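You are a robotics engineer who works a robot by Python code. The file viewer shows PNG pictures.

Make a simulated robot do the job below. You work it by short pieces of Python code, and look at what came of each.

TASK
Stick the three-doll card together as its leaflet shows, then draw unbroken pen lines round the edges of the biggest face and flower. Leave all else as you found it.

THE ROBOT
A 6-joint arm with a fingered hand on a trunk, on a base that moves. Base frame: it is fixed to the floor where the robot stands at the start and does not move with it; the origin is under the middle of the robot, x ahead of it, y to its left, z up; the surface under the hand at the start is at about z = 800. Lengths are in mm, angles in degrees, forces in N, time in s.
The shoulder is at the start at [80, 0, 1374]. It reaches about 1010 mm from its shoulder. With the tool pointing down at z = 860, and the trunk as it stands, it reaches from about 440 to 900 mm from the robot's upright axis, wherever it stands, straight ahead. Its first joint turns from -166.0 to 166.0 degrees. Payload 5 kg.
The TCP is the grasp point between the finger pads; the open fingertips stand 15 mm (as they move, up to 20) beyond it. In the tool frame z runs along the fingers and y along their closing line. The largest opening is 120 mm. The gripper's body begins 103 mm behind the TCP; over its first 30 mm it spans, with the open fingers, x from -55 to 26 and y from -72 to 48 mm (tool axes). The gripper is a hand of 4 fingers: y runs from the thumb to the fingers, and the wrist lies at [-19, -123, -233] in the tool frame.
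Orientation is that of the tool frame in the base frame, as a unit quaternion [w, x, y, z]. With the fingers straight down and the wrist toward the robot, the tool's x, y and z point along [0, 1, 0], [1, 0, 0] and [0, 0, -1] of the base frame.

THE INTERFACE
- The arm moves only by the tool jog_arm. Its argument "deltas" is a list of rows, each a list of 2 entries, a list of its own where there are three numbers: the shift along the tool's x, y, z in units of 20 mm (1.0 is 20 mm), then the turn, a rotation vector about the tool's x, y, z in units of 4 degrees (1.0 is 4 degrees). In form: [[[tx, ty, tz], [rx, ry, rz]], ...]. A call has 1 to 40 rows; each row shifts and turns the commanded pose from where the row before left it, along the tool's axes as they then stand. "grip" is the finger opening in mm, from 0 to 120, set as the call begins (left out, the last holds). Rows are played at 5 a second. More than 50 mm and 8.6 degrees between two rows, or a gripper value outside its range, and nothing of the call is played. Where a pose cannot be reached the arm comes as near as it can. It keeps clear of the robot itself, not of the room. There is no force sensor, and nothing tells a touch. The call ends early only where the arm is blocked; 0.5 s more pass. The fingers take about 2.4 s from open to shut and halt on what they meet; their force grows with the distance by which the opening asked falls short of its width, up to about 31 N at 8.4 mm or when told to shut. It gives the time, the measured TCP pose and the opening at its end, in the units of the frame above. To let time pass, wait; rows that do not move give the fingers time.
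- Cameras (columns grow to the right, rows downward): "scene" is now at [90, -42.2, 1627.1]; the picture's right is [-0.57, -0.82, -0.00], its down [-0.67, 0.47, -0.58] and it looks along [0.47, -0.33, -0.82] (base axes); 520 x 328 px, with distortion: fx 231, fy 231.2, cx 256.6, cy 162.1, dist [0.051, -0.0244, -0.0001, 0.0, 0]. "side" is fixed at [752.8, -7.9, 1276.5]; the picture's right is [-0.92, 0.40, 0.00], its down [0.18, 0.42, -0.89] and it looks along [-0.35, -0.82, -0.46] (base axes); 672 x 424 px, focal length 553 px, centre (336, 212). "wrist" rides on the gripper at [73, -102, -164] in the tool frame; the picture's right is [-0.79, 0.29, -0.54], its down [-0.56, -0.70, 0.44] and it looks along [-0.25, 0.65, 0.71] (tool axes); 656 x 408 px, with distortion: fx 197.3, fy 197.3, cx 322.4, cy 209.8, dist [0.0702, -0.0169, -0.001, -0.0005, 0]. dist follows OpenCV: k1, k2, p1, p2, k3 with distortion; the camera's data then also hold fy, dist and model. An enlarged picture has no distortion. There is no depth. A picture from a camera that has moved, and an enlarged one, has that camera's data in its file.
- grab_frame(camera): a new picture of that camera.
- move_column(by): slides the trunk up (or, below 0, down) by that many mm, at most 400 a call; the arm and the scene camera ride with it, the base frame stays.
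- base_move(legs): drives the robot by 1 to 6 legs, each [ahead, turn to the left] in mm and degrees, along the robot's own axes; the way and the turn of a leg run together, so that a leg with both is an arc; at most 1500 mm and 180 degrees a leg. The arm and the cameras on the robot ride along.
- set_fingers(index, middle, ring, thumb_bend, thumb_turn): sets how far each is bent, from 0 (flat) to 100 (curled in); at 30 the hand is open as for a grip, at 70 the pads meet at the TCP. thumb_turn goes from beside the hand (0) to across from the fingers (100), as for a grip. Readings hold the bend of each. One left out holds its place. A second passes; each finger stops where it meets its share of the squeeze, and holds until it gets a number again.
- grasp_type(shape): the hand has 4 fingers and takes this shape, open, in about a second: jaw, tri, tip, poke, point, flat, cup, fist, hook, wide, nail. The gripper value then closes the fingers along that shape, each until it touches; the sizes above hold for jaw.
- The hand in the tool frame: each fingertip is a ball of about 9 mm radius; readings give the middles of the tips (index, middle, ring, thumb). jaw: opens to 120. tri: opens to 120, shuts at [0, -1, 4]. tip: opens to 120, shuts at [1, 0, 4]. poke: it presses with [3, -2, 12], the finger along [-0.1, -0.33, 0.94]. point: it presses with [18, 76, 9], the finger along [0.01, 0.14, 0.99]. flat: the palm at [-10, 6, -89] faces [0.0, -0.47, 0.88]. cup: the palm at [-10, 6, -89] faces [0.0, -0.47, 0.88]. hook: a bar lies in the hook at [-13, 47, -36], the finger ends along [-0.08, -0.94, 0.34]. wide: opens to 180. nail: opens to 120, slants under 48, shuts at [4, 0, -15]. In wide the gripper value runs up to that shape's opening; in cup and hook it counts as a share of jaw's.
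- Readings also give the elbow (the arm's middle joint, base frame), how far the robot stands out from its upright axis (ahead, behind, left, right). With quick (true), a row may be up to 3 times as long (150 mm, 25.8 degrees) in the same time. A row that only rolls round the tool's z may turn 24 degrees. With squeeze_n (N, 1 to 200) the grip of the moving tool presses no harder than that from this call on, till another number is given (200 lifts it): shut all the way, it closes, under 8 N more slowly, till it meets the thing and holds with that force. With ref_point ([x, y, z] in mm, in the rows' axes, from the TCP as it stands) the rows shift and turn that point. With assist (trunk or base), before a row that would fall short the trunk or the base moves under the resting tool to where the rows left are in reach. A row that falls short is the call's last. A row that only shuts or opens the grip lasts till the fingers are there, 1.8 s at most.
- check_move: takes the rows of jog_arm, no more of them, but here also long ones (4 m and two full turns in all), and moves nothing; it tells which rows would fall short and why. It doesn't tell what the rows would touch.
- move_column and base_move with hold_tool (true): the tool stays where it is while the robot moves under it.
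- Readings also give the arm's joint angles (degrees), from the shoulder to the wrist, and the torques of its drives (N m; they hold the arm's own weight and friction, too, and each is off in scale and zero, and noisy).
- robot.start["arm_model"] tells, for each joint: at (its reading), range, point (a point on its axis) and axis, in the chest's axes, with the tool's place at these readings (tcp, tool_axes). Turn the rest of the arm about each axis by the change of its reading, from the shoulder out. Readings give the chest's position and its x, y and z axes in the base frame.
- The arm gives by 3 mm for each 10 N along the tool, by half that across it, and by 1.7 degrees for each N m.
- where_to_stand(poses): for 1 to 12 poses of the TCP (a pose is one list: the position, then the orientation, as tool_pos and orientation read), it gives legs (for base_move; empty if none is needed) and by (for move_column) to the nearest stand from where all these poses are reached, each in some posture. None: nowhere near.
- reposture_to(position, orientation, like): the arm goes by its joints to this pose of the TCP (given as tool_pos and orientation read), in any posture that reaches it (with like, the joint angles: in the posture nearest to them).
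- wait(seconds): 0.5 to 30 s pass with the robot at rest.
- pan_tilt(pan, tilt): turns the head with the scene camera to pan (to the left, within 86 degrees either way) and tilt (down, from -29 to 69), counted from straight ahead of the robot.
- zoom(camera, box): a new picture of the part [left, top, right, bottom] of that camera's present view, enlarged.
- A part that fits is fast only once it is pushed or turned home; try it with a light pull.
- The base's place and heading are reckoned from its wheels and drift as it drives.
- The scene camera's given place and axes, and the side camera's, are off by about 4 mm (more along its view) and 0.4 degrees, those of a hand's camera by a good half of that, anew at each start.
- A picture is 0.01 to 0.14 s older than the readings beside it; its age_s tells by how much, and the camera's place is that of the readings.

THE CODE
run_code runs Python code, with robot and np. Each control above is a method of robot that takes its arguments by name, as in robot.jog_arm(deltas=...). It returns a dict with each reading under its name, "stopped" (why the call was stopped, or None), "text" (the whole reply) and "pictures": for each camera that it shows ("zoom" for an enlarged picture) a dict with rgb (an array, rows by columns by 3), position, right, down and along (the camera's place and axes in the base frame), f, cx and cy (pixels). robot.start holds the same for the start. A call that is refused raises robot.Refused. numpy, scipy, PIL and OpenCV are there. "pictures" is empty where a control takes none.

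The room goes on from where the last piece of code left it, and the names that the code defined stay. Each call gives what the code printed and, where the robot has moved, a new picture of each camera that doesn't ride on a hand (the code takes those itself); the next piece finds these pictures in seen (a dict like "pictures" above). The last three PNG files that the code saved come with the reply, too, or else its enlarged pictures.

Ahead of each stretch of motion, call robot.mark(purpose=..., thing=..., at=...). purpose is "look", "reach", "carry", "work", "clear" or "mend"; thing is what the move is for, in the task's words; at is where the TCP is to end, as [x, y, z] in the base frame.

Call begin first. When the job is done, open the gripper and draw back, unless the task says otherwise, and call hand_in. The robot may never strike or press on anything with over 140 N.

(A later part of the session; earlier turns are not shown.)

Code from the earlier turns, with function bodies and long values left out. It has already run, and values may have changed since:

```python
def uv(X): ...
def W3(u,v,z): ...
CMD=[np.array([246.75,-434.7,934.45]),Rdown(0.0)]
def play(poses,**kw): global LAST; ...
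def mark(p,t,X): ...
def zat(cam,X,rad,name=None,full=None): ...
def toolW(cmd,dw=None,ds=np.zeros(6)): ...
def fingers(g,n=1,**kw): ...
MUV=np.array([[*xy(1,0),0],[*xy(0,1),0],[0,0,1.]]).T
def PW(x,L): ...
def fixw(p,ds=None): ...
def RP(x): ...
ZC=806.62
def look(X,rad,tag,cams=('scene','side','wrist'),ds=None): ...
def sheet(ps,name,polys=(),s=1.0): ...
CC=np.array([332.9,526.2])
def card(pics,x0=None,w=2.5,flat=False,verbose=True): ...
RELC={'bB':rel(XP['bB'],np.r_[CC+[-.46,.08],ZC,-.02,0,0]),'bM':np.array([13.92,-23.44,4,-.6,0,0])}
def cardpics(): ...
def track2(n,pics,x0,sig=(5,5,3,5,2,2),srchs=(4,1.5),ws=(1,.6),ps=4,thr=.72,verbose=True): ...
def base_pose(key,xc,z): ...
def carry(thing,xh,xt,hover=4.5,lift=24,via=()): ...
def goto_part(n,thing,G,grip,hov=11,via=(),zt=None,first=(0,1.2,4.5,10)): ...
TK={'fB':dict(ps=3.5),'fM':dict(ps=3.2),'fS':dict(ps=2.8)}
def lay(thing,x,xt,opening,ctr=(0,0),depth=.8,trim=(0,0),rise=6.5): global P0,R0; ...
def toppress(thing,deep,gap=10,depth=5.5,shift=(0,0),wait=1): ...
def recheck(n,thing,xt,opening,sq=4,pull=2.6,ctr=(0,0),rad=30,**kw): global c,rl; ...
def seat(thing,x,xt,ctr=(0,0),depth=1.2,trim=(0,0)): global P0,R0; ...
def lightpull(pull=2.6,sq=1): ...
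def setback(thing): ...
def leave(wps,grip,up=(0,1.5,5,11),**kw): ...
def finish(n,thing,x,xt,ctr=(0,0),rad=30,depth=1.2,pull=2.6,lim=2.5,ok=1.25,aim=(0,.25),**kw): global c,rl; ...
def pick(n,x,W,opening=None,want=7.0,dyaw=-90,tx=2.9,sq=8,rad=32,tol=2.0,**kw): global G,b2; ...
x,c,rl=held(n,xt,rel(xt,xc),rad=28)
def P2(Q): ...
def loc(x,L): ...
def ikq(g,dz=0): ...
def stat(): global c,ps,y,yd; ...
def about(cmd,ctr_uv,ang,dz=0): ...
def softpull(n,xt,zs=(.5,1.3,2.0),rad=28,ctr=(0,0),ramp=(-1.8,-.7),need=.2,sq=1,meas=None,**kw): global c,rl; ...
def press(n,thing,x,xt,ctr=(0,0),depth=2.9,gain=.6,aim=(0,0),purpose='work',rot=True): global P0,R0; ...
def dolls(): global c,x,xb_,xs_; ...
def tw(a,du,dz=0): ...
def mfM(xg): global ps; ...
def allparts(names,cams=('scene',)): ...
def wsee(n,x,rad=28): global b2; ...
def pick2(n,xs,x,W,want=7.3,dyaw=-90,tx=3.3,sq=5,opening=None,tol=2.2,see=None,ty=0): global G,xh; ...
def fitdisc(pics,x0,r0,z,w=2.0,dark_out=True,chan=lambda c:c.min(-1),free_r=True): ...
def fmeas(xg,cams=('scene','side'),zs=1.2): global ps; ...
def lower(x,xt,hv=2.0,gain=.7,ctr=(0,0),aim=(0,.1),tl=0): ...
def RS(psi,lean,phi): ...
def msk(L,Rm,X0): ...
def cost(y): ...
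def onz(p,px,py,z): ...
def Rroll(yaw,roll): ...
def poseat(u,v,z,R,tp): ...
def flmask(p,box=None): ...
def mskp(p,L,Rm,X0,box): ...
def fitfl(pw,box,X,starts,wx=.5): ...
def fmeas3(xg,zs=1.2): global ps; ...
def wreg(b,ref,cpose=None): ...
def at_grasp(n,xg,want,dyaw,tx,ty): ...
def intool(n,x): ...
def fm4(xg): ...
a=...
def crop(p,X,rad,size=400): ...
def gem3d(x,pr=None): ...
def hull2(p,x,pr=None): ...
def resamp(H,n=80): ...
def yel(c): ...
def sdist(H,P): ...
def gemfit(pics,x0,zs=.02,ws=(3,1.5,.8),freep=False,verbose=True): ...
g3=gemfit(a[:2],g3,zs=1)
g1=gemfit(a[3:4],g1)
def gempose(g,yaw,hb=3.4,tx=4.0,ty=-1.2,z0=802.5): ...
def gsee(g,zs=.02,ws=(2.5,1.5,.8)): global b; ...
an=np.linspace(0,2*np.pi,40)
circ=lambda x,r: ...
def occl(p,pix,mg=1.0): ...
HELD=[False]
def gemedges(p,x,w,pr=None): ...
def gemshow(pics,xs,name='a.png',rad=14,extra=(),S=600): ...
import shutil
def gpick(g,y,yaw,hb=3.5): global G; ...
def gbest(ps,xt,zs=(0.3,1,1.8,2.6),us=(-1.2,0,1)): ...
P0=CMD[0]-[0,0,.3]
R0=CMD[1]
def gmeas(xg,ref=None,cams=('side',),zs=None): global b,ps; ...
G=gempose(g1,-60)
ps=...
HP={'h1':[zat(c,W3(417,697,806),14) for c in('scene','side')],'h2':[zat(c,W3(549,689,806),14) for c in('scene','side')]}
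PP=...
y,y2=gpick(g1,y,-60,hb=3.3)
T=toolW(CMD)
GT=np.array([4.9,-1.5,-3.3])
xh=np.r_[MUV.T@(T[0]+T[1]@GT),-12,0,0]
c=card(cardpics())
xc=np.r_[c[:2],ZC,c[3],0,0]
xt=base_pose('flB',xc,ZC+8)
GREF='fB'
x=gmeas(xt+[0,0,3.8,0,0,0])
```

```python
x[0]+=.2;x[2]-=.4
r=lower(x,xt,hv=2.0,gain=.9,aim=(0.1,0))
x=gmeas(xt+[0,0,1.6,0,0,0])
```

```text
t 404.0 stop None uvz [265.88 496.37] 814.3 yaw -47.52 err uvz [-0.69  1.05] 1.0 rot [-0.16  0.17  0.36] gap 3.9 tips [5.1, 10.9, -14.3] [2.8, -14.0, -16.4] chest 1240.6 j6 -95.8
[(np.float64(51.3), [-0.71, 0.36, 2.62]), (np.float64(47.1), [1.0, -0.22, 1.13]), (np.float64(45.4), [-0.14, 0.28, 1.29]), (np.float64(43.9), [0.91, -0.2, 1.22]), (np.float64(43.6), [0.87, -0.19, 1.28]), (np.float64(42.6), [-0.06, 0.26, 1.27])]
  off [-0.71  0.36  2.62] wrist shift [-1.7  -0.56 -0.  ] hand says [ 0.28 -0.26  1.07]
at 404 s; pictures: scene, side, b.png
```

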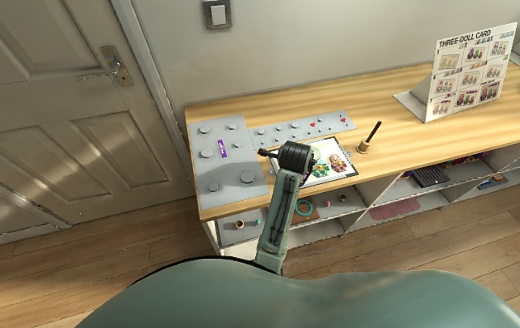

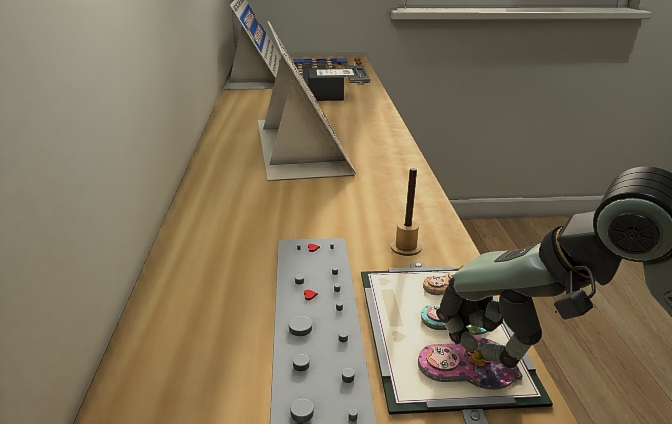

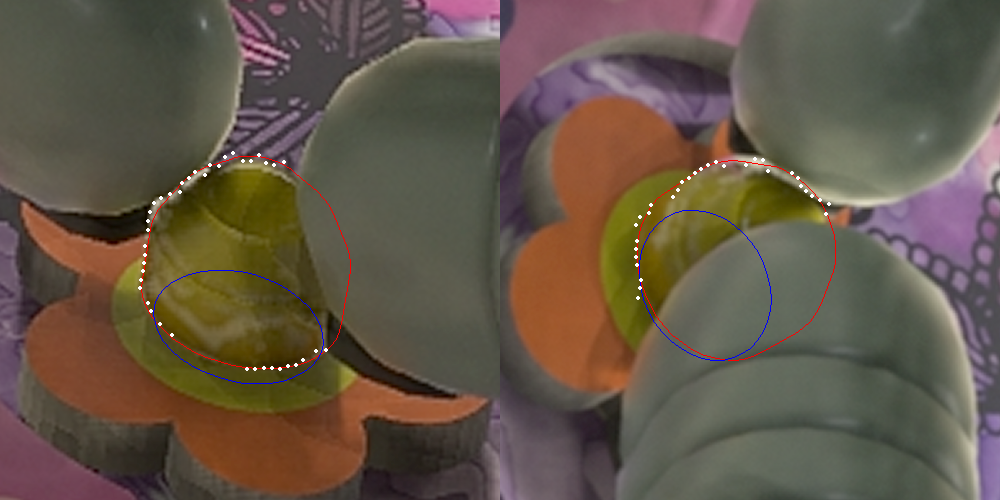

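```python
x[0]+=.25;x[2]-=.4
r=press('gem','gem',x,xt,depth=3.0,gain=.6)
x=softpull('gem',xt,zs=(.7,1.4,2.2),sq=2,need=.3,meas=gmeas)
```

```text
t 405.7 stop None uvz [265.92 495.96] 811.4 yaw -47.63 err uvz [-0.94  0.85] 3.32 rot [-0.25  0.03  0.24] gap 5.4 tips [4.8, 10.2, -15.2] [2.6, -13.9, -16.5] chest 1240.7 j6 -94.9
[0.64, 16.7, -0.12, 7.38, -0.1, 0.41, -0.08]
t 407.0 stop None uvz [267.65 496.78] 812.6 yaw -47.74 err uvz [0.79 1.67] 0.82 rot [-0.18  0.28  0.13] gap 4.1 tips [4.7, 10.7, -14.4] [2.6, -13.9, -16.5] chest 1240.6 j6 -95.5
[(np.float64(59.2), [-1.92, 0.9, 0.65]), (np.float64(57.1), [-1.81, 0.82, 0.49]), (np.float64(48.8), [-0.13, 0.25, 1.43]), (np.float64(48.6), [-0.22, 0.23, 1.51]), (np.float64(48.2), [-0.11, 0.23, 1.43]), (np.float64(48.0), [-0.33, 0.31, 1.6])]
  off [-1.92  0.9   0.65] wrist shift [-2.61 -0.71 -0.  ] hand says [ 0.56 -0.47 -0.46]
card d [-0.39  0.24  0.05  0.03 -0.09  0.03] n [273, 264] res 0.07
   on card [-73.83 -26.21   8.52  -0.03   0.09  -0.03] card lift here 0.13 part lift 0.65
at 407 s; pictures: scene, side, b.png
```

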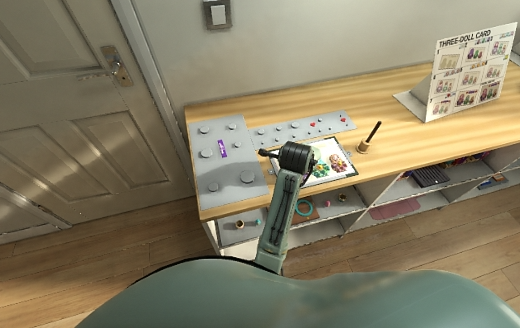

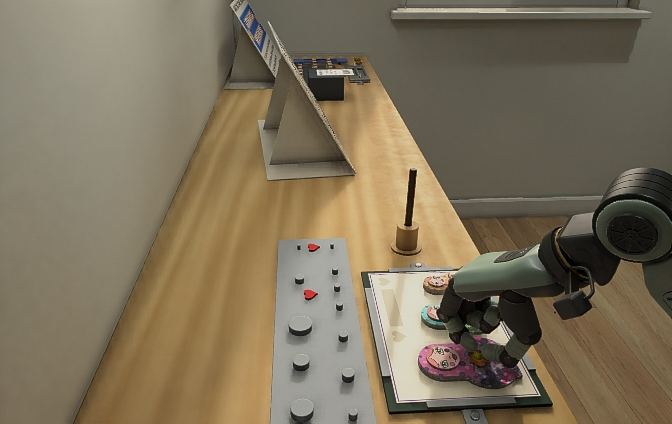

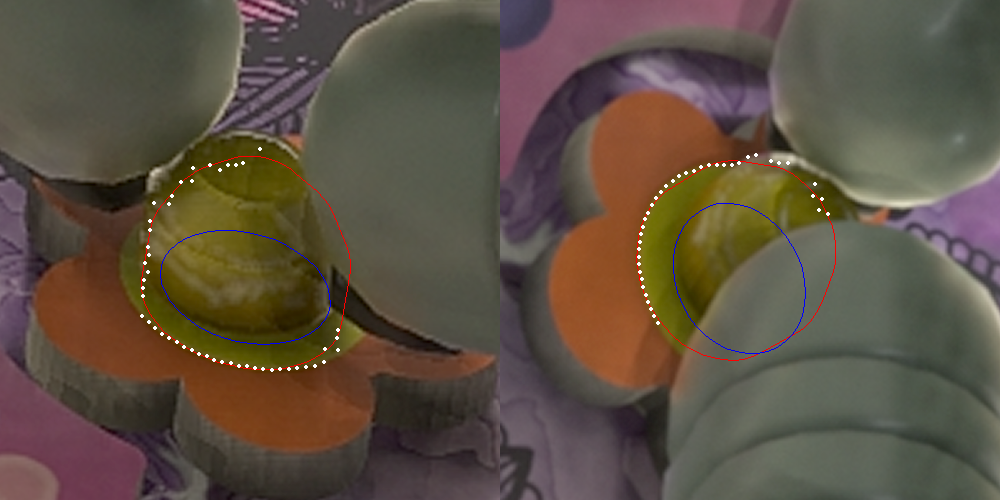

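```python
res=[]
for st in([1.5,-.3,.3],[1,0,.8],[0,.2,1.5],[0,0,2.2]):
    y=gemfit(ps,xt+np.r_[st,0,0,0],zs=1.5,ws=(.6,.5,.4),verbose=False);sc=0
    for p in ps:
        P,k=gemedges(p,y,.5);sc+=np.sum(np.exp(-(sdist(hull2(p,y),P)/k/.3)**2))
    print(st,(y-xt)[:3],sc);res.append(y)
for p in ps:p['ep']=np.zeros((0,2))
gemshow(ps,[res[0]]*2,'a.png',rad=13,extra=[(circ(xt,7.8),'blue')],S=700)
gemshow(ps,[res[2]]*2,'b.png',rad=13,extra=[(circ(xt,7.8),'blue')],S=700)
```

```text
[1.5, -0.3, 0.3] [ 2.05 -0.63 -0.48] 51.12732993687806
[1, 0, 0.8] [-0.11  0.24  1.4 ] 49.17927497243579
[0, 0.2, 1.5] [-0.2   0.21  1.52] 49.820610794512106
[0, 0, 2.2] [-0.51  0.24  2.12] 43.02892083310907
at 407 s; pictures: a.png, b.png
```

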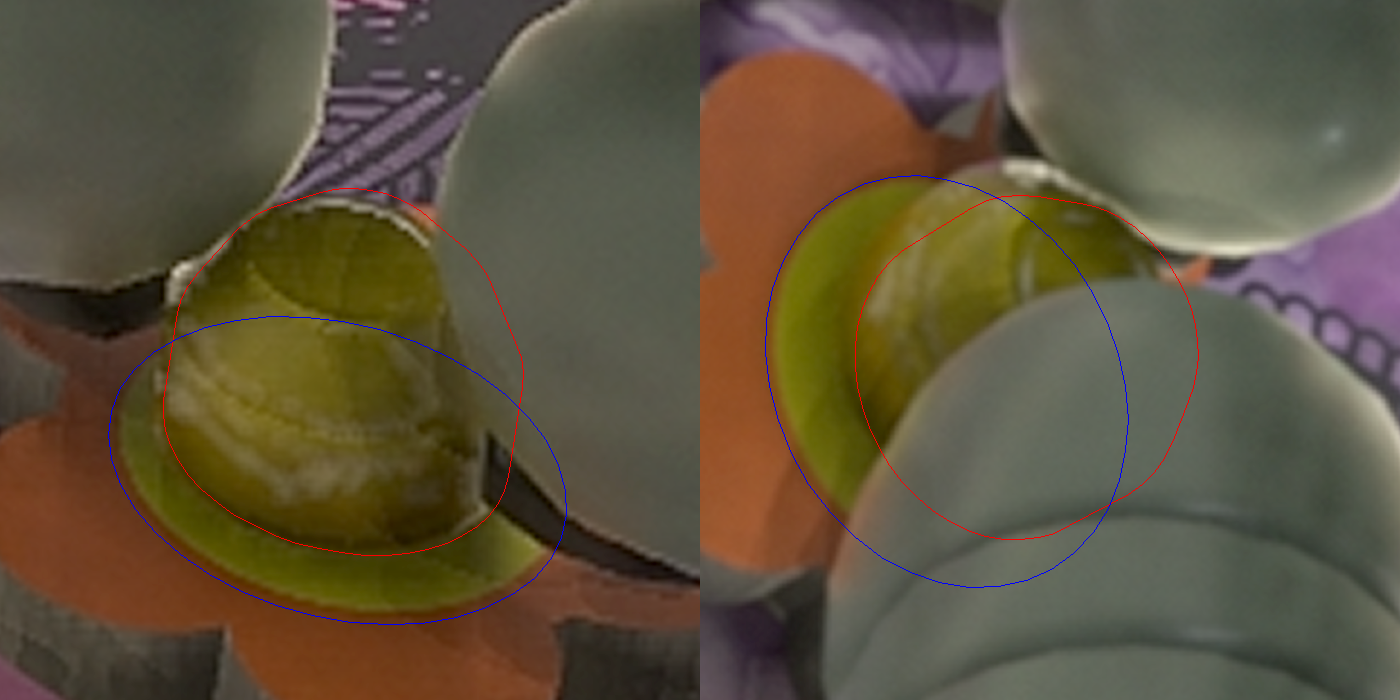

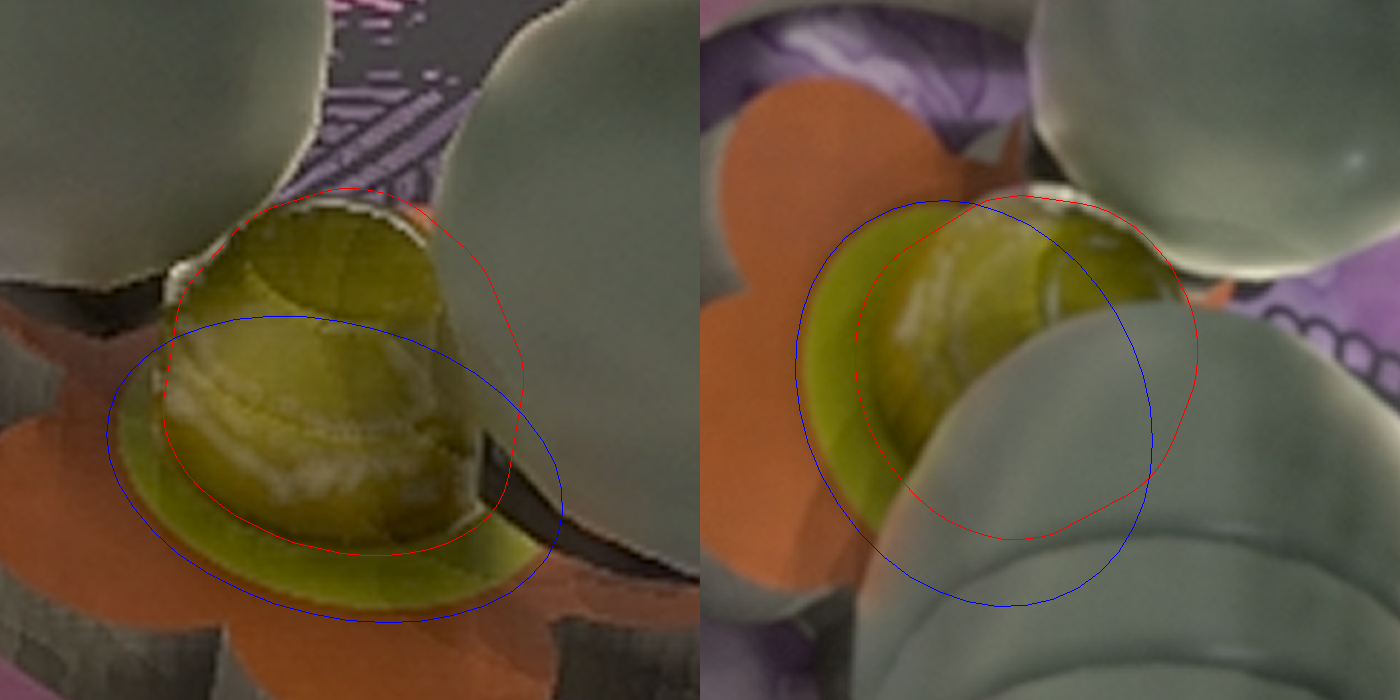

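```python
def cardlift(xt):
    global c
    c=card(cardpics());return (PW(c,uv(PW(xt,(0,0)))-CC)[2]-ZC)
r=play([(P0+[0,0,1.5],R0)]*2,grip=0,squeeze_n=2);print('card lift',cardlift(xt))
s=zat('side',PW(xt,(0,0))+[0,0,4],16);b=zat('wrist',PW(xt,(0,10)),34);print(wreg(b,GREF));ps=[s,b]
gemshow(ps,[xt+[.7,.2,.5,0,0,0]]*2,'b.png',rad=13,extra=[(circ(xt,7.5),'blue')],S=700)
```

```text
t 407.8 stop None uvz [267.23 497.06] 813.1 yaw -47.74 err uvz [0.37 1.95] 0.52 rot [-0.18  0.28  0.13] gap 4.3 tips [4.7, 10.7, -14.4] [2.6, -13.9, -16.5] chest 1240.6 j6 -95.5
card d [-0.48  0.25  0.11  0.03 -0.09  0.05] n [274, 264] res 0.08
card lift 0.209990833248753
[-2.07 -1.09 -0.  ]
at 408 s; pictures: scene, side, b.png
```

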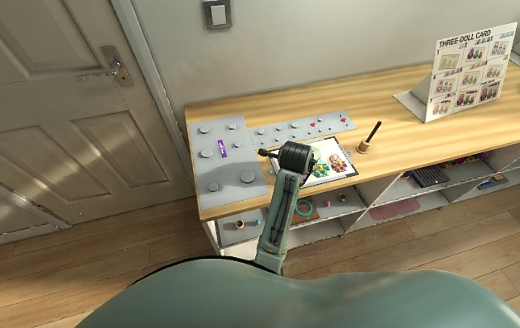

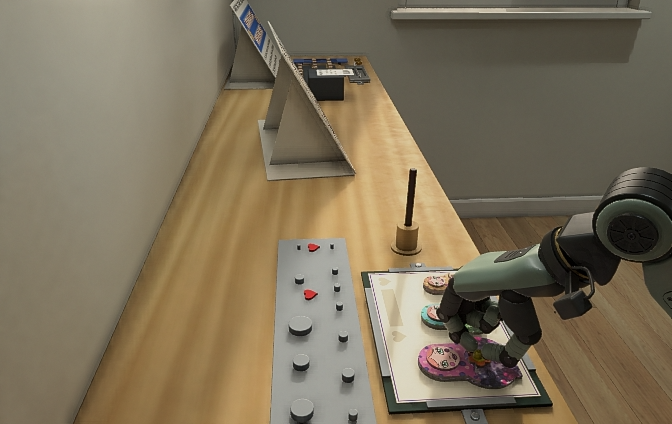

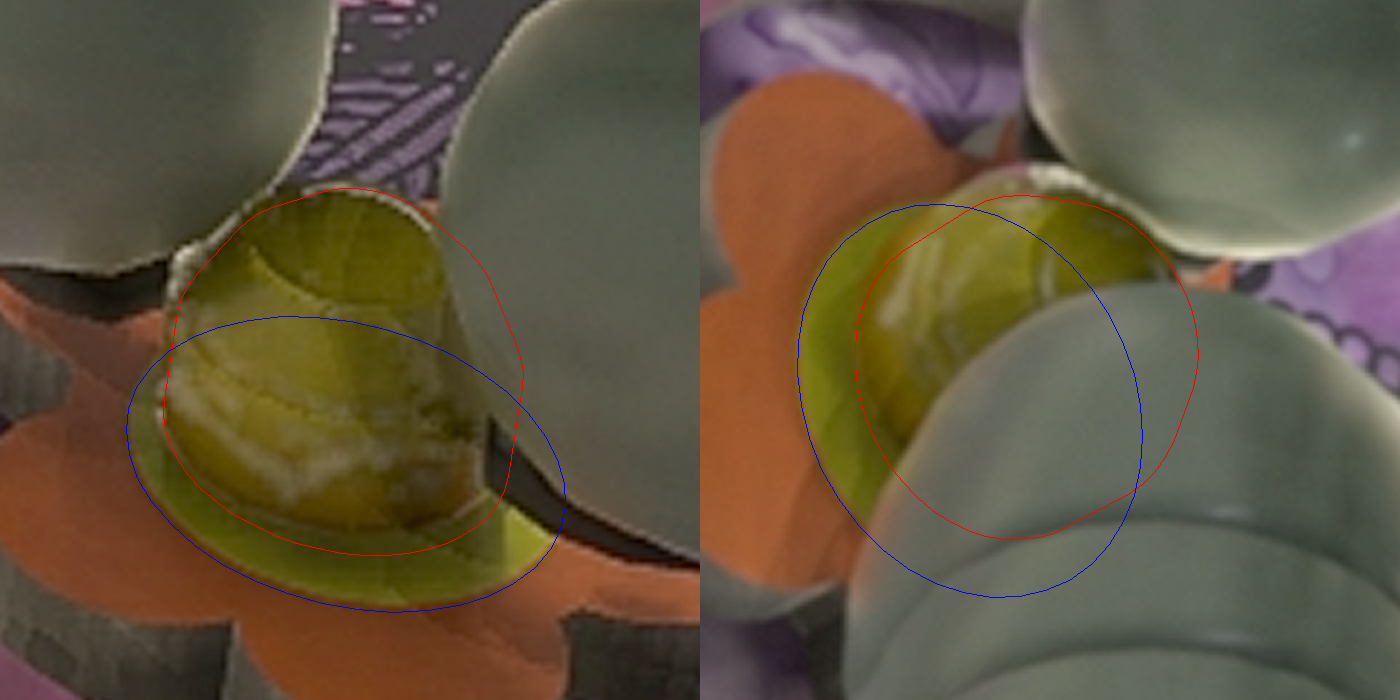

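```python
mark('mend','gem',P0)
Pm=P0+MUV@np.array([-.5,-.1,0])
r=play([(Pm+[0,0,z],R0) for z in(.4,-.6,-.8)],grip=0,squeeze_n=2)
r=play([(Pm+[0,0,-.8],R0)]*2,grip=10,squeeze_n=2);print(r['joint torques'])
s=zat('side',PW(xt,(0,0))+[0,0,4],16);b=zat('wrist',PW(xt,(0,10)),34);print(wreg(b,GREF));ps=[s,b]
c=card(cardpics());xc=np.r_[c[:2],ZC,c[3],0,0];xt=base_pose('flB',xc,ZC+8);xt[3]=0
gemshow(ps,[xt]*2,'b.png',rad=13,extra=[(circ(xt,7.5),'blue')],S=700)
```

```text
t 408.6 stop None uvz [267.21 496.2 ] 810.3 yaw -47.74 err uvz [0.85 1.19] 0.02 rot [-0.18  0.28  0.13] gap 4.9 tips [4.7, 10.7, -14.4] [2.6, -13.9, -16.5] chest 1240.7 j6 -95.3
t 409.9 stop None uvz [266.39 496.44] 811.1 yaw -47.74 err uvz [0.03 1.44] 0.82 rot [-0.18  0.28  0.13] gap 9.3 tips [5.7, 13.8, -13.6] [3.2, -15.8, -17.9] chest 1240.6 j6 -95.2
[0.81, 19.62, -0.7, 9.49, -0.19, 0.77, 0.05]
[-1.76 -0.86 -0.  ]
card d [-0.65 -0.11  0.11  0.11 -0.08  0.05] n [273, 265] res 0.07
at 410 s; pictures: scene, side, b.png
```

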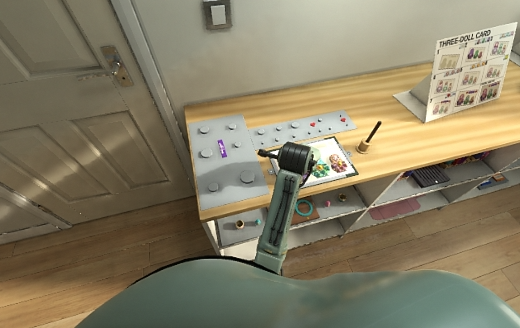

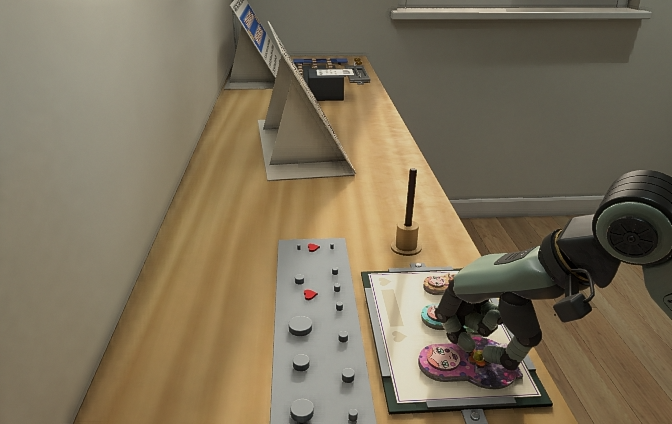

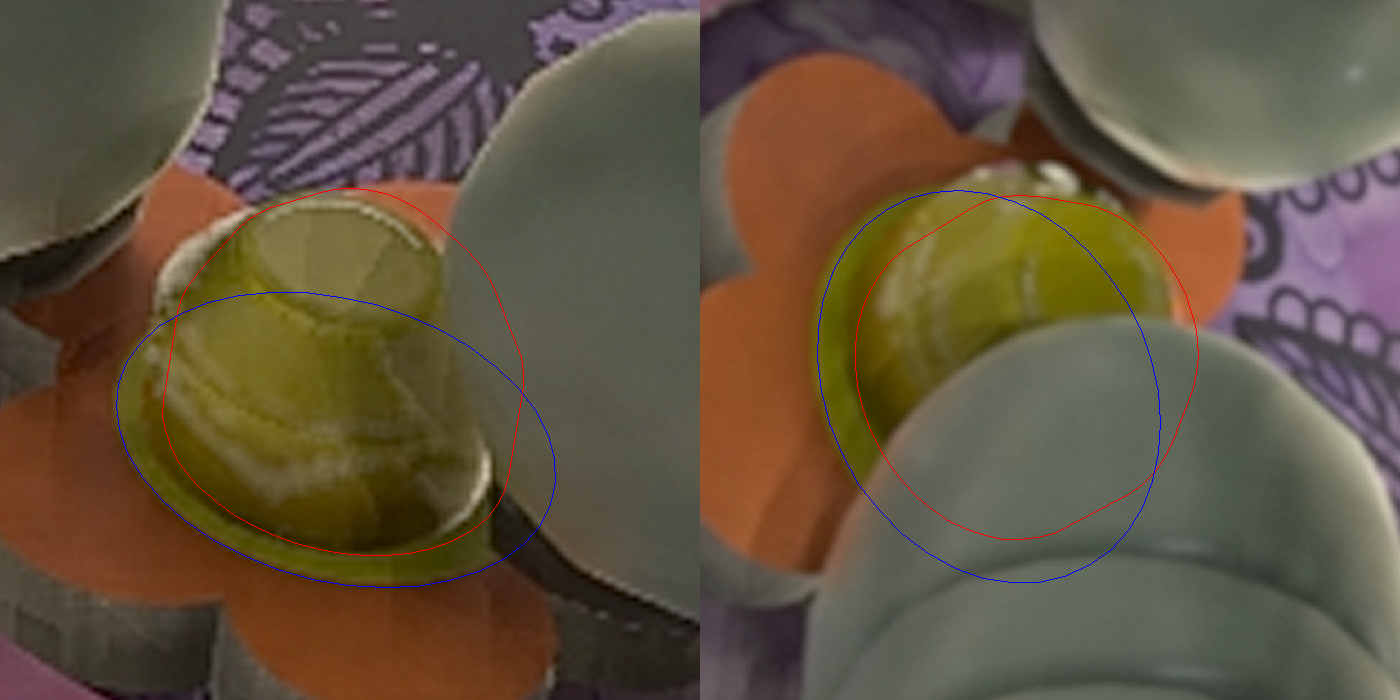

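```python
def rings(x,pr=((6,0),(6,4.0),(3.3,8.7))):
    return [(PW(x,np.c_[r*np.cos(an),r*np.sin(an),np.full(40,z)]),'cyan') for r,z in pr]
a[0]['ep']=np.zeros((0,2))
gemshow([a[0]],[g3],'a.png',rad=11,extra=rings(g3),S=700)
y=xt+[-.1,.7,0,0,0,0]
gemshow(ps,[y]*2,'b.png',rad=11,extra=rings(y),S=700)
sheet([zat('side',PW(xt,(0,0))+[0,0,4],16),zat('scene',PW(xt,(0,0))+[0,0,4],16)],'c.png',[],1.3)
```

```text
at 410 s; pictures: a.png, b.png, c.png
```

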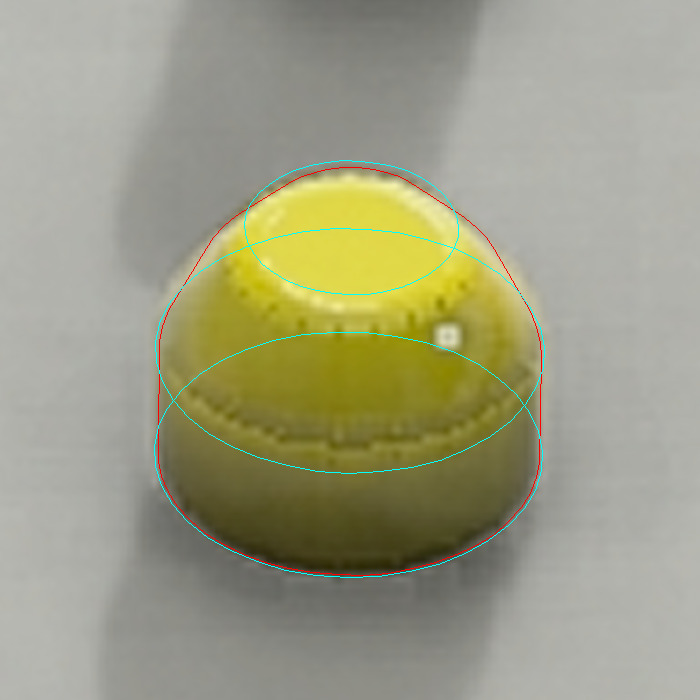

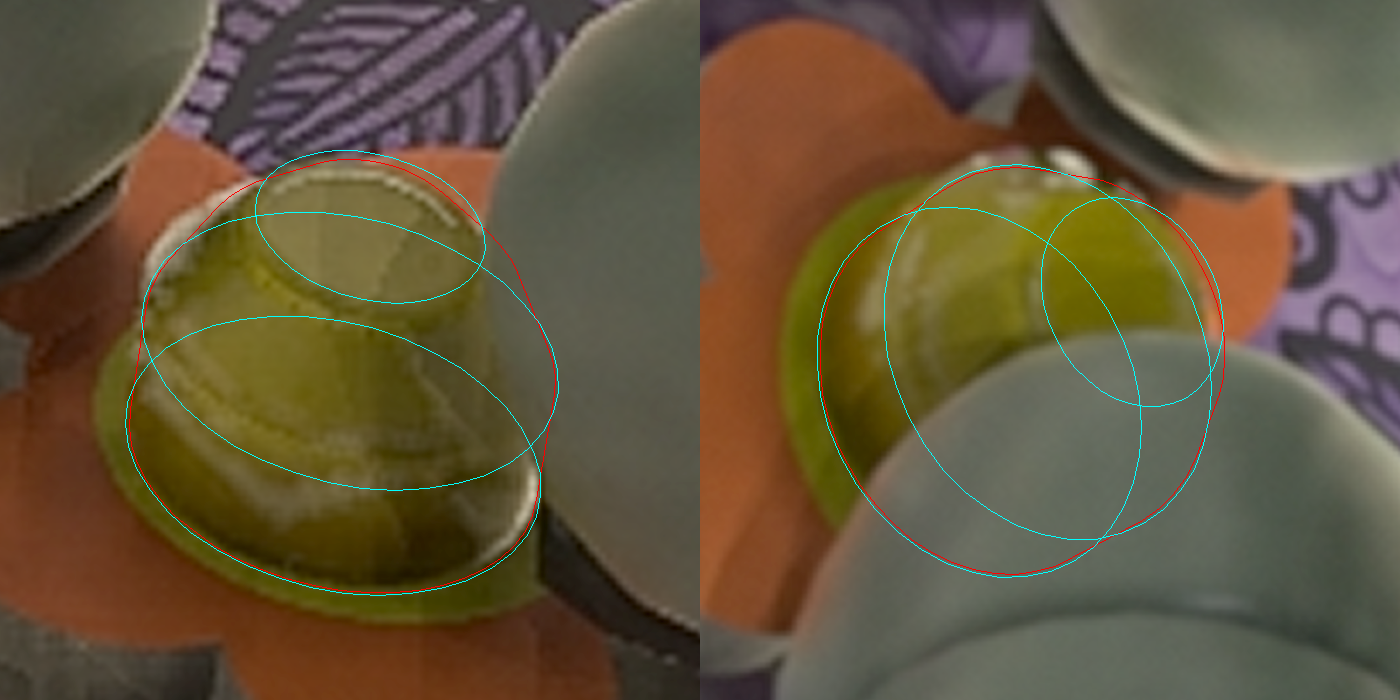

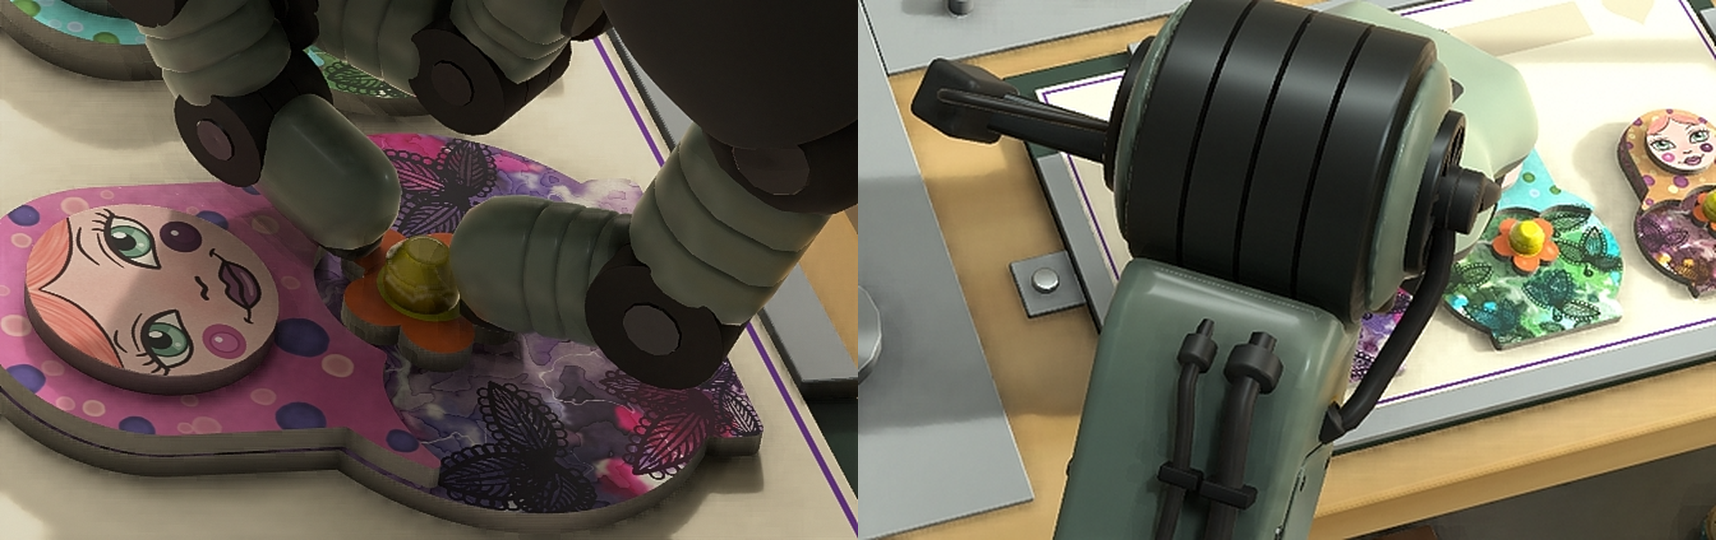

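```python
y=xt+[.1,.75,0,0,0,0]
bb=fixw(zat('wrist',PW(xt,(0,10)),55))
for ref in('bB','scB','fB'):
    x0=base_pose(ref,xc,ZC+{'bB':4,'scB':8,'fB':12}[ref]);q=track2(ref,[bb],x0,sig=(5,5,3,.3,.01,.01),verbose=False,**TK.get(ref,{}));print(ref,(q-x0)[:4])
T=toolW(CMD);print('cmd tcp',MUV.T@T[0],'gem in tool (cmd)',T[1].T@(MUV@y[:3]-T[0]),' apparent',T[1].T@(MUV@(y[:3]+[-1.76,-.86,0])-T[0]))
```

```text
bB [-0.38 -0.36 -2.11 -0.17]
scB [ 0.69  0.3  -3.48  0.22]
fB [-0.63 -0.4  -1.48 -0.21]
cmd tcp [265.06 496.09 809.36] gem in tool (cmd) [ 5.34 -0.95 -5.26]  apparent [ 5.88 -2.83 -5.26]
at 410 s; pictures: 1851_zoom.png
```

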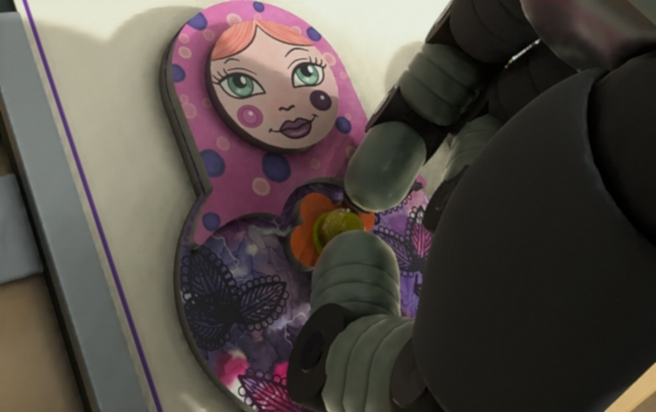

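```python
G=(CMD[0]+CMD[1]@np.array([1.7,0,0])+[0,0,1.2],CMD[1])
r=play([(CMD[0]+[0,0,1.2],CMD[1]),G,G])
def rawsee():
    bb=fixw(zat('wrist',PW(xt,(0,10)),55));T=toolW(CMD);o=[]
    for ref in('bB','fB'):
        x0=base_pose(ref,xc,ZC+{'bB':4,'scB':8,'fB':12}[ref]);q=track2(ref,[bb],x0,sig=(5,5,3,.3,.01,.01),verbose=False,**TK.get(ref,{}));o.append((q-x0)[:3])
    o=np.mean(o,0);print(o,'gem in tool',T[1].T@(MUV@(y[:3]+o)-T[0]))
rawsee()
s=zat('side',PW(xt,(0,0))+[0,0,4],16);b=zat('wrist',PW(xt,(0,10)),34);print(wreg(b,GREF));ps=[s,b]
gemshow(ps,[y]*2,'b.png',rad=14,extra=rings(y,((6,0),(6,5),(3.3,8))),S=600)
```

```text
t 410.8 stop None uvz [265.79 498.46] 809.9 yaw -47.74 err uvz [0.57 2.19] -1.58 rot [-0.18  0.28  0.13] gap 9.4 tips [5.4, 14.6, -14.6] [3.2, -15.8, -17.9] chest 1240.6 j6 -95.4
[-0.59 -0.48 -1.73] gem in tool [ 3.68 -1.71 -2.32]
[-1.91 -0.88 -0.  ]
at 411 s; pictures: scene, side, b.png
```

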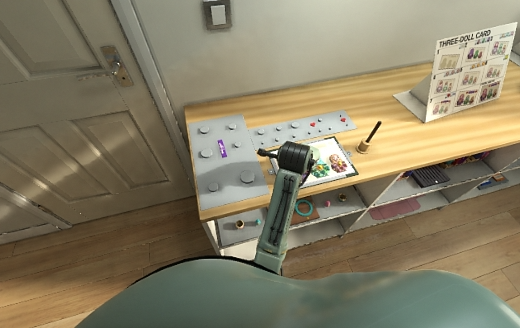

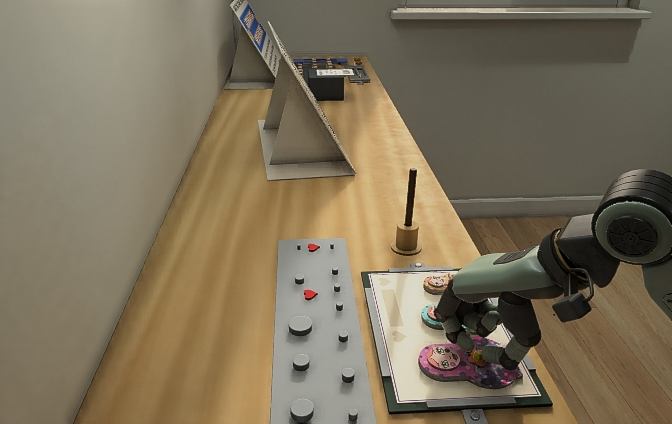

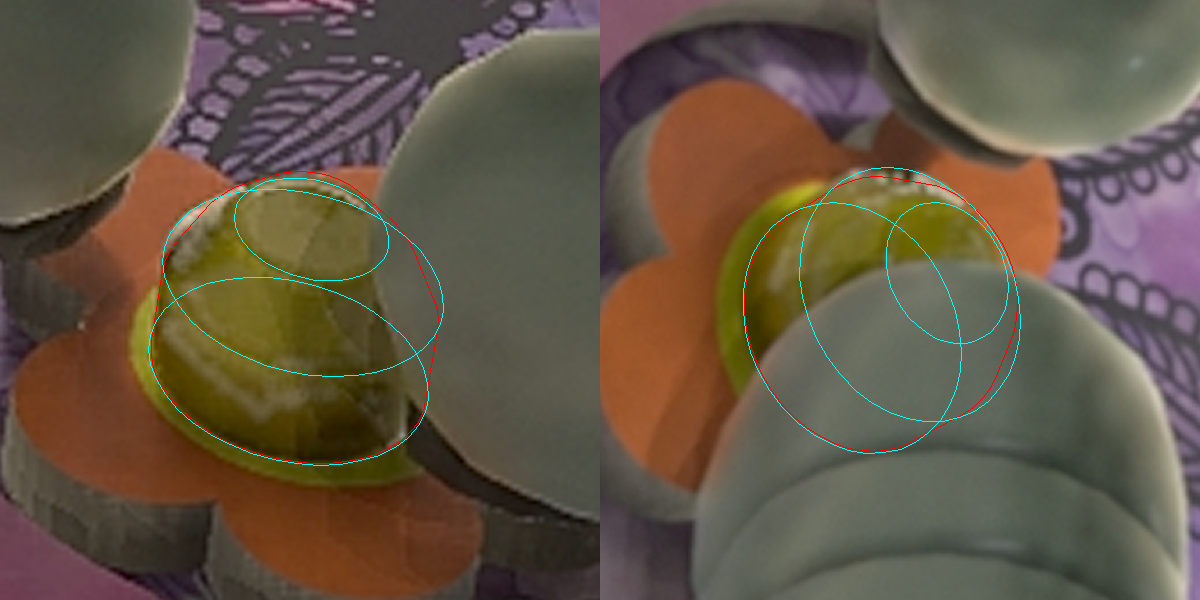

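```python
r=fingers(0,squeeze_n=5);print(r['joint torques'])
def gview(y):
    global ps,c,xc,xt
    c=card(cardpics());xc=np.r_[c[:2],ZC,c[3],0,0];xt=base_pose('flB',xc,ZC+8);xt[3]=0;print('card lift',PW(c,uv(PW(xt,(0,0)))-CC)[2]-ZC)
    s=zat('side',PW(xt,(0,0))+[0,0,4],16);b=zat('wrist',PW(xt,(0,10)),34);print(wreg(b,GREF));ps=[s,b];y=xt+y
    gemshow(ps,[y]*2,'b.png',rad=14,extra=rings(y,((6,0),(6,5),(3.3,8)))+[(circ(xt,7.5),'blue')],S=600)
gview(np.array([.1,.75,0,0,0,0]))
```

```text
t 411.9 stop None uvz [265.79 498.14] 809.8 yaw -47.74 err uvz [0.57 1.87] -1.68 rot [-0.18  0.28  0.13] gap 4.8 tips [5.4, 11.0, -14.9] [3.1, -12.9, -17.3] chest 1240.6 j6 -95.4
[0.38, 20.07, -0.32, 9.13, -0.02, 0.83, -0.06]
card d [-0.38  0.39  0.03 -0.06 -0.09  0.03] n [278, 263] res 0.07
card lift 0.11248552986455707
[-1.97 -0.32 -0.  ]
at 412 s; pictures: scene, side, b.png
```

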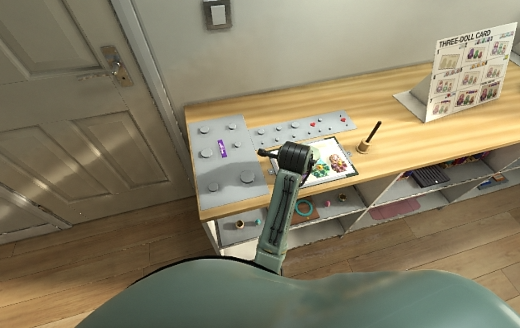

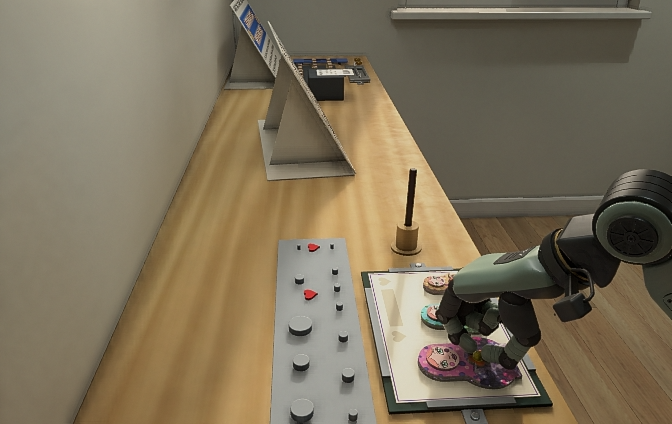

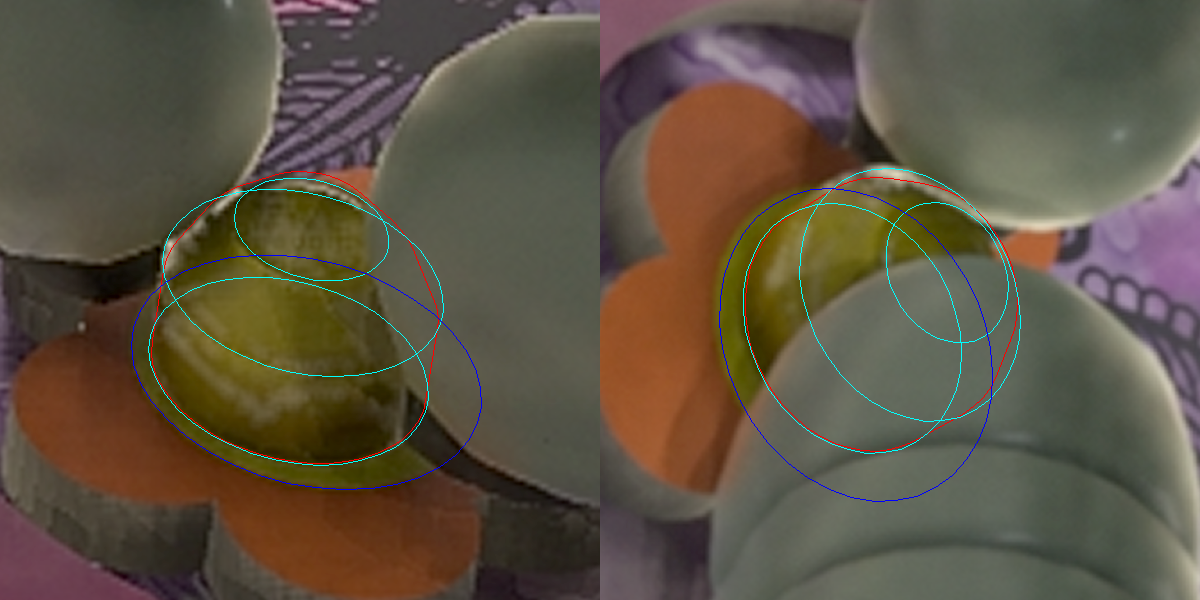

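```python
P0=CMD[0].copy();R0=CMD[1];mark('work','gem',P0)
r=play([(P0+[0,0,z],R0) for z in(-.9,-2,-2.7,-2.7,-2.7)]);print(r['joint torques'])
r=play([(P0+[0,0,z],R0) for z in(-1.8,-.7,.8,.8)],grip=0,squeeze_n=2)
gview(np.array([.1,.75,0,0,0,0]))
```

```text
t 413.1 stop None uvz [265.68 497.57] 810.7 yaw -47.74 err uvz [0.46 1.3 ] 1.92 rot [-0.14  0.06  0.13] gap 5.6 tips [5.4, 11.0, -14.9] [3.1, -12.9, -17.3] chest 1240.7 j6 -95.1
[0.61, 16.58, -0.68, 8.17, 0.55, 0.51, 0.03]
t 414.3 stop None uvz [264.09 497.55] 813.1 yaw -47.63 err uvz [-1.12  1.28] 0.82 rot [-0.05  0.19  0.24] gap 4.4 tips [5.7, 11.4, -13.8] [3.1, -12.9, -17.3] chest 1240.6 j6 -95.6
card d [-0.63  0.41  0.07 -0.1  -0.08  0.04] n [275, 263] res 0.07
card lift 0.15532532581391933
[-1.83 -0.65 -0.  ]
at 414 s; pictures: scene, side, b.png
```

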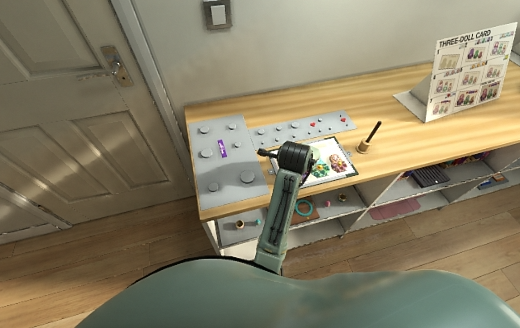

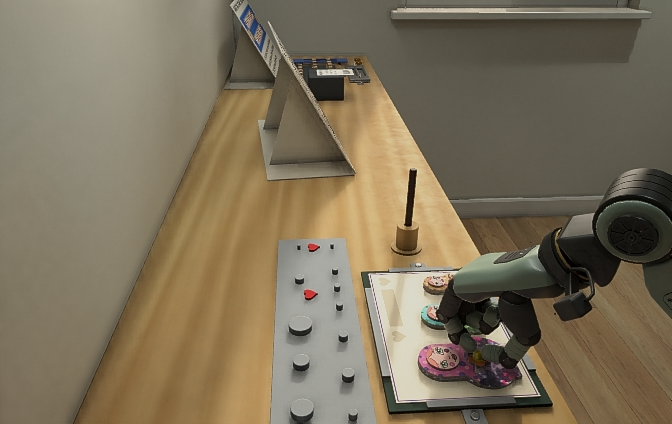

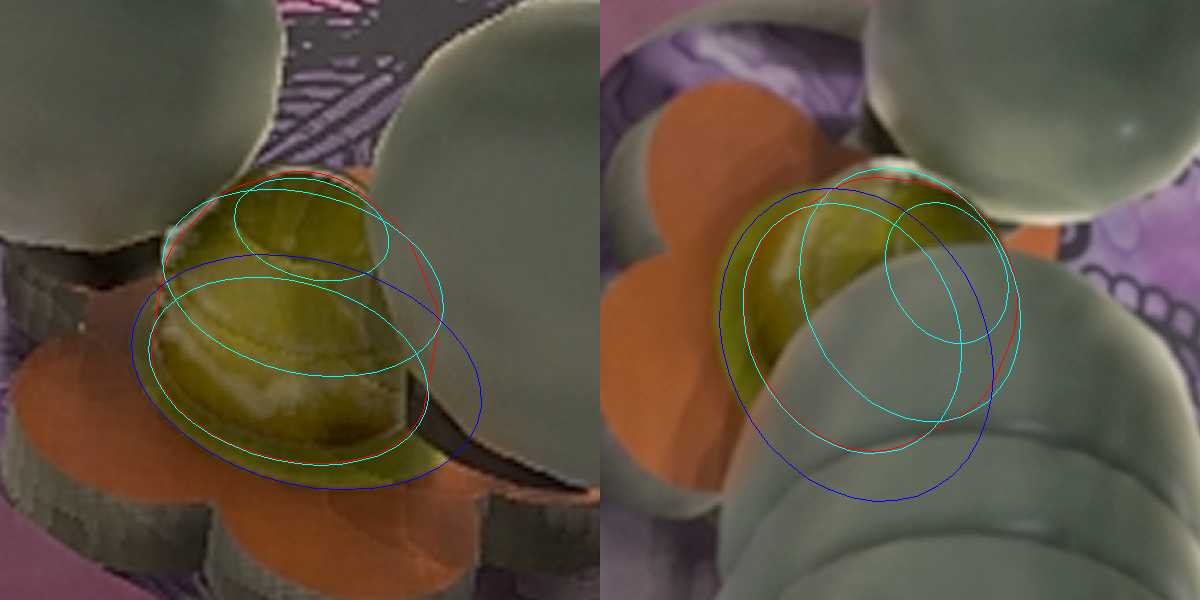

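```python
mark('mend','gem',P0)
P0=P0+MUV@np.array([.2,-.5,0])
r=play([(P0+[0,0,z],R0) for z in(1.0,.4,-.6,-2,-3.4,-4.4,-4.4,-4.4,-4.4,-4.4)],grip=0,squeeze_n=6);print(r['joint torques'])
gview(np.array([.1,.4,0,0,0,0]))
```

```text
t 416.4 stop None uvz [265.95 495.87] 810.6 yaw -47.63 err uvz [0.53 0.1 ] 3.52 rot [-0.45 -0.12  0.24] gap 5.5 tips [5.6, 10.9, -15.3] [3.1, -12.9, -17.3] chest 1240.4 j6 -94.9
[0.39, 15.03, -0.47, 6.78, 0.03, 0.38, -0.12]
card d [-0.65  0.45  0.08 -0.09 -0.07  0.03] n [270, 268] res 0.07
card lift 0.1566660417544199
[ 0.44  0.65 -0.  ]
at 416 s; pictures: scene, side, b.png
```

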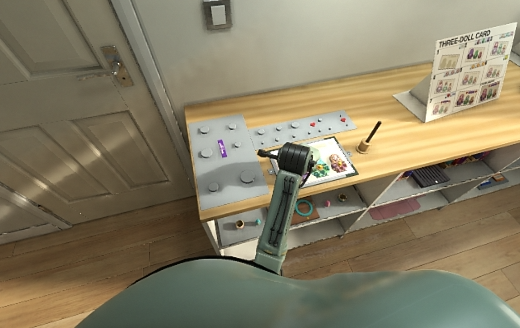

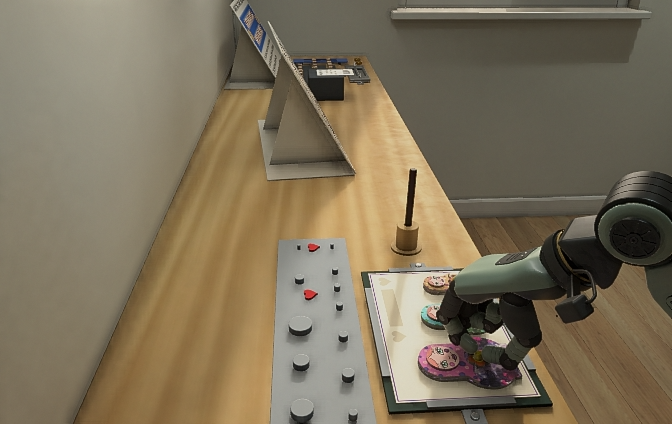

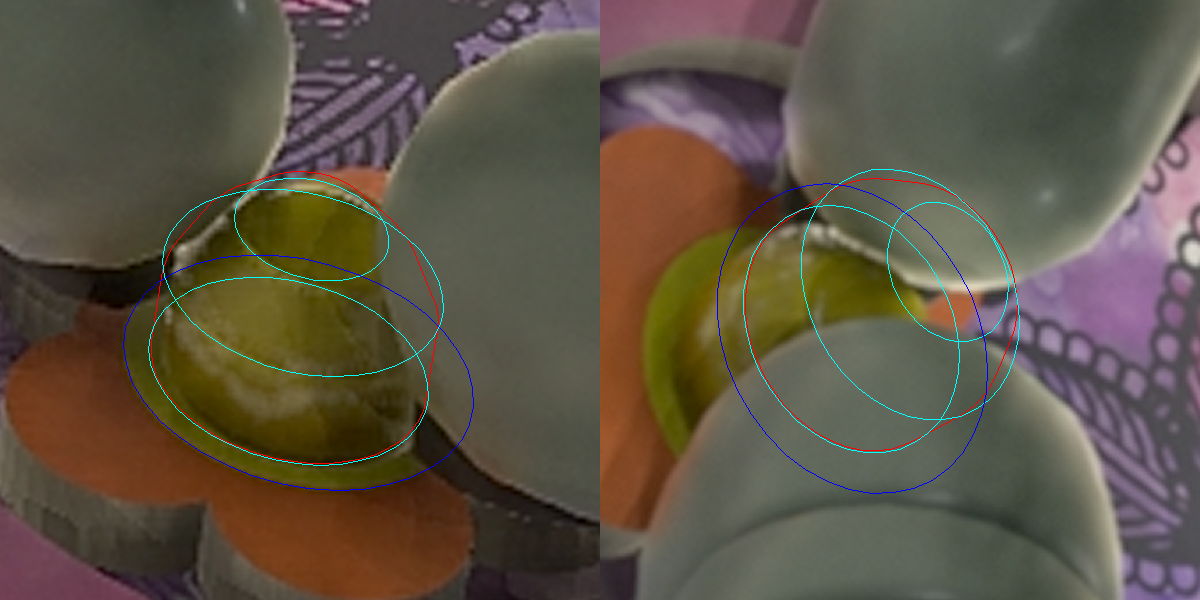

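```python
r=play([(P0+[0,0,z],R0) for z in(-3,-1.8,-.9,-.2,.4,.4)],grip=0,squeeze_n=2)
gview(np.array([.0,-.1,0,0,0,0]));shutil.copy('b.png','a.png')
```

```text
t 417.9 stop None uvz [265.36 497.57] 813.0 yaw -47.63 err uvz [-0.06  1.8 ] 1.12 rot [-0.3   0.26  0.24] gap 3.8 tips [4.9, 11.7, -15.3] [3.0, -13.1, -15.4] chest 1240.4 j6 -95.5
card d [-0.61  0.46  0.09 -0.07 -0.08  0.04] n [276, 262] res 0.07
card lift 0.18164517960451576
[-2.01 -1.12 -0.  ]
at 418 s; pictures: scene, side, b.png, a.png
```

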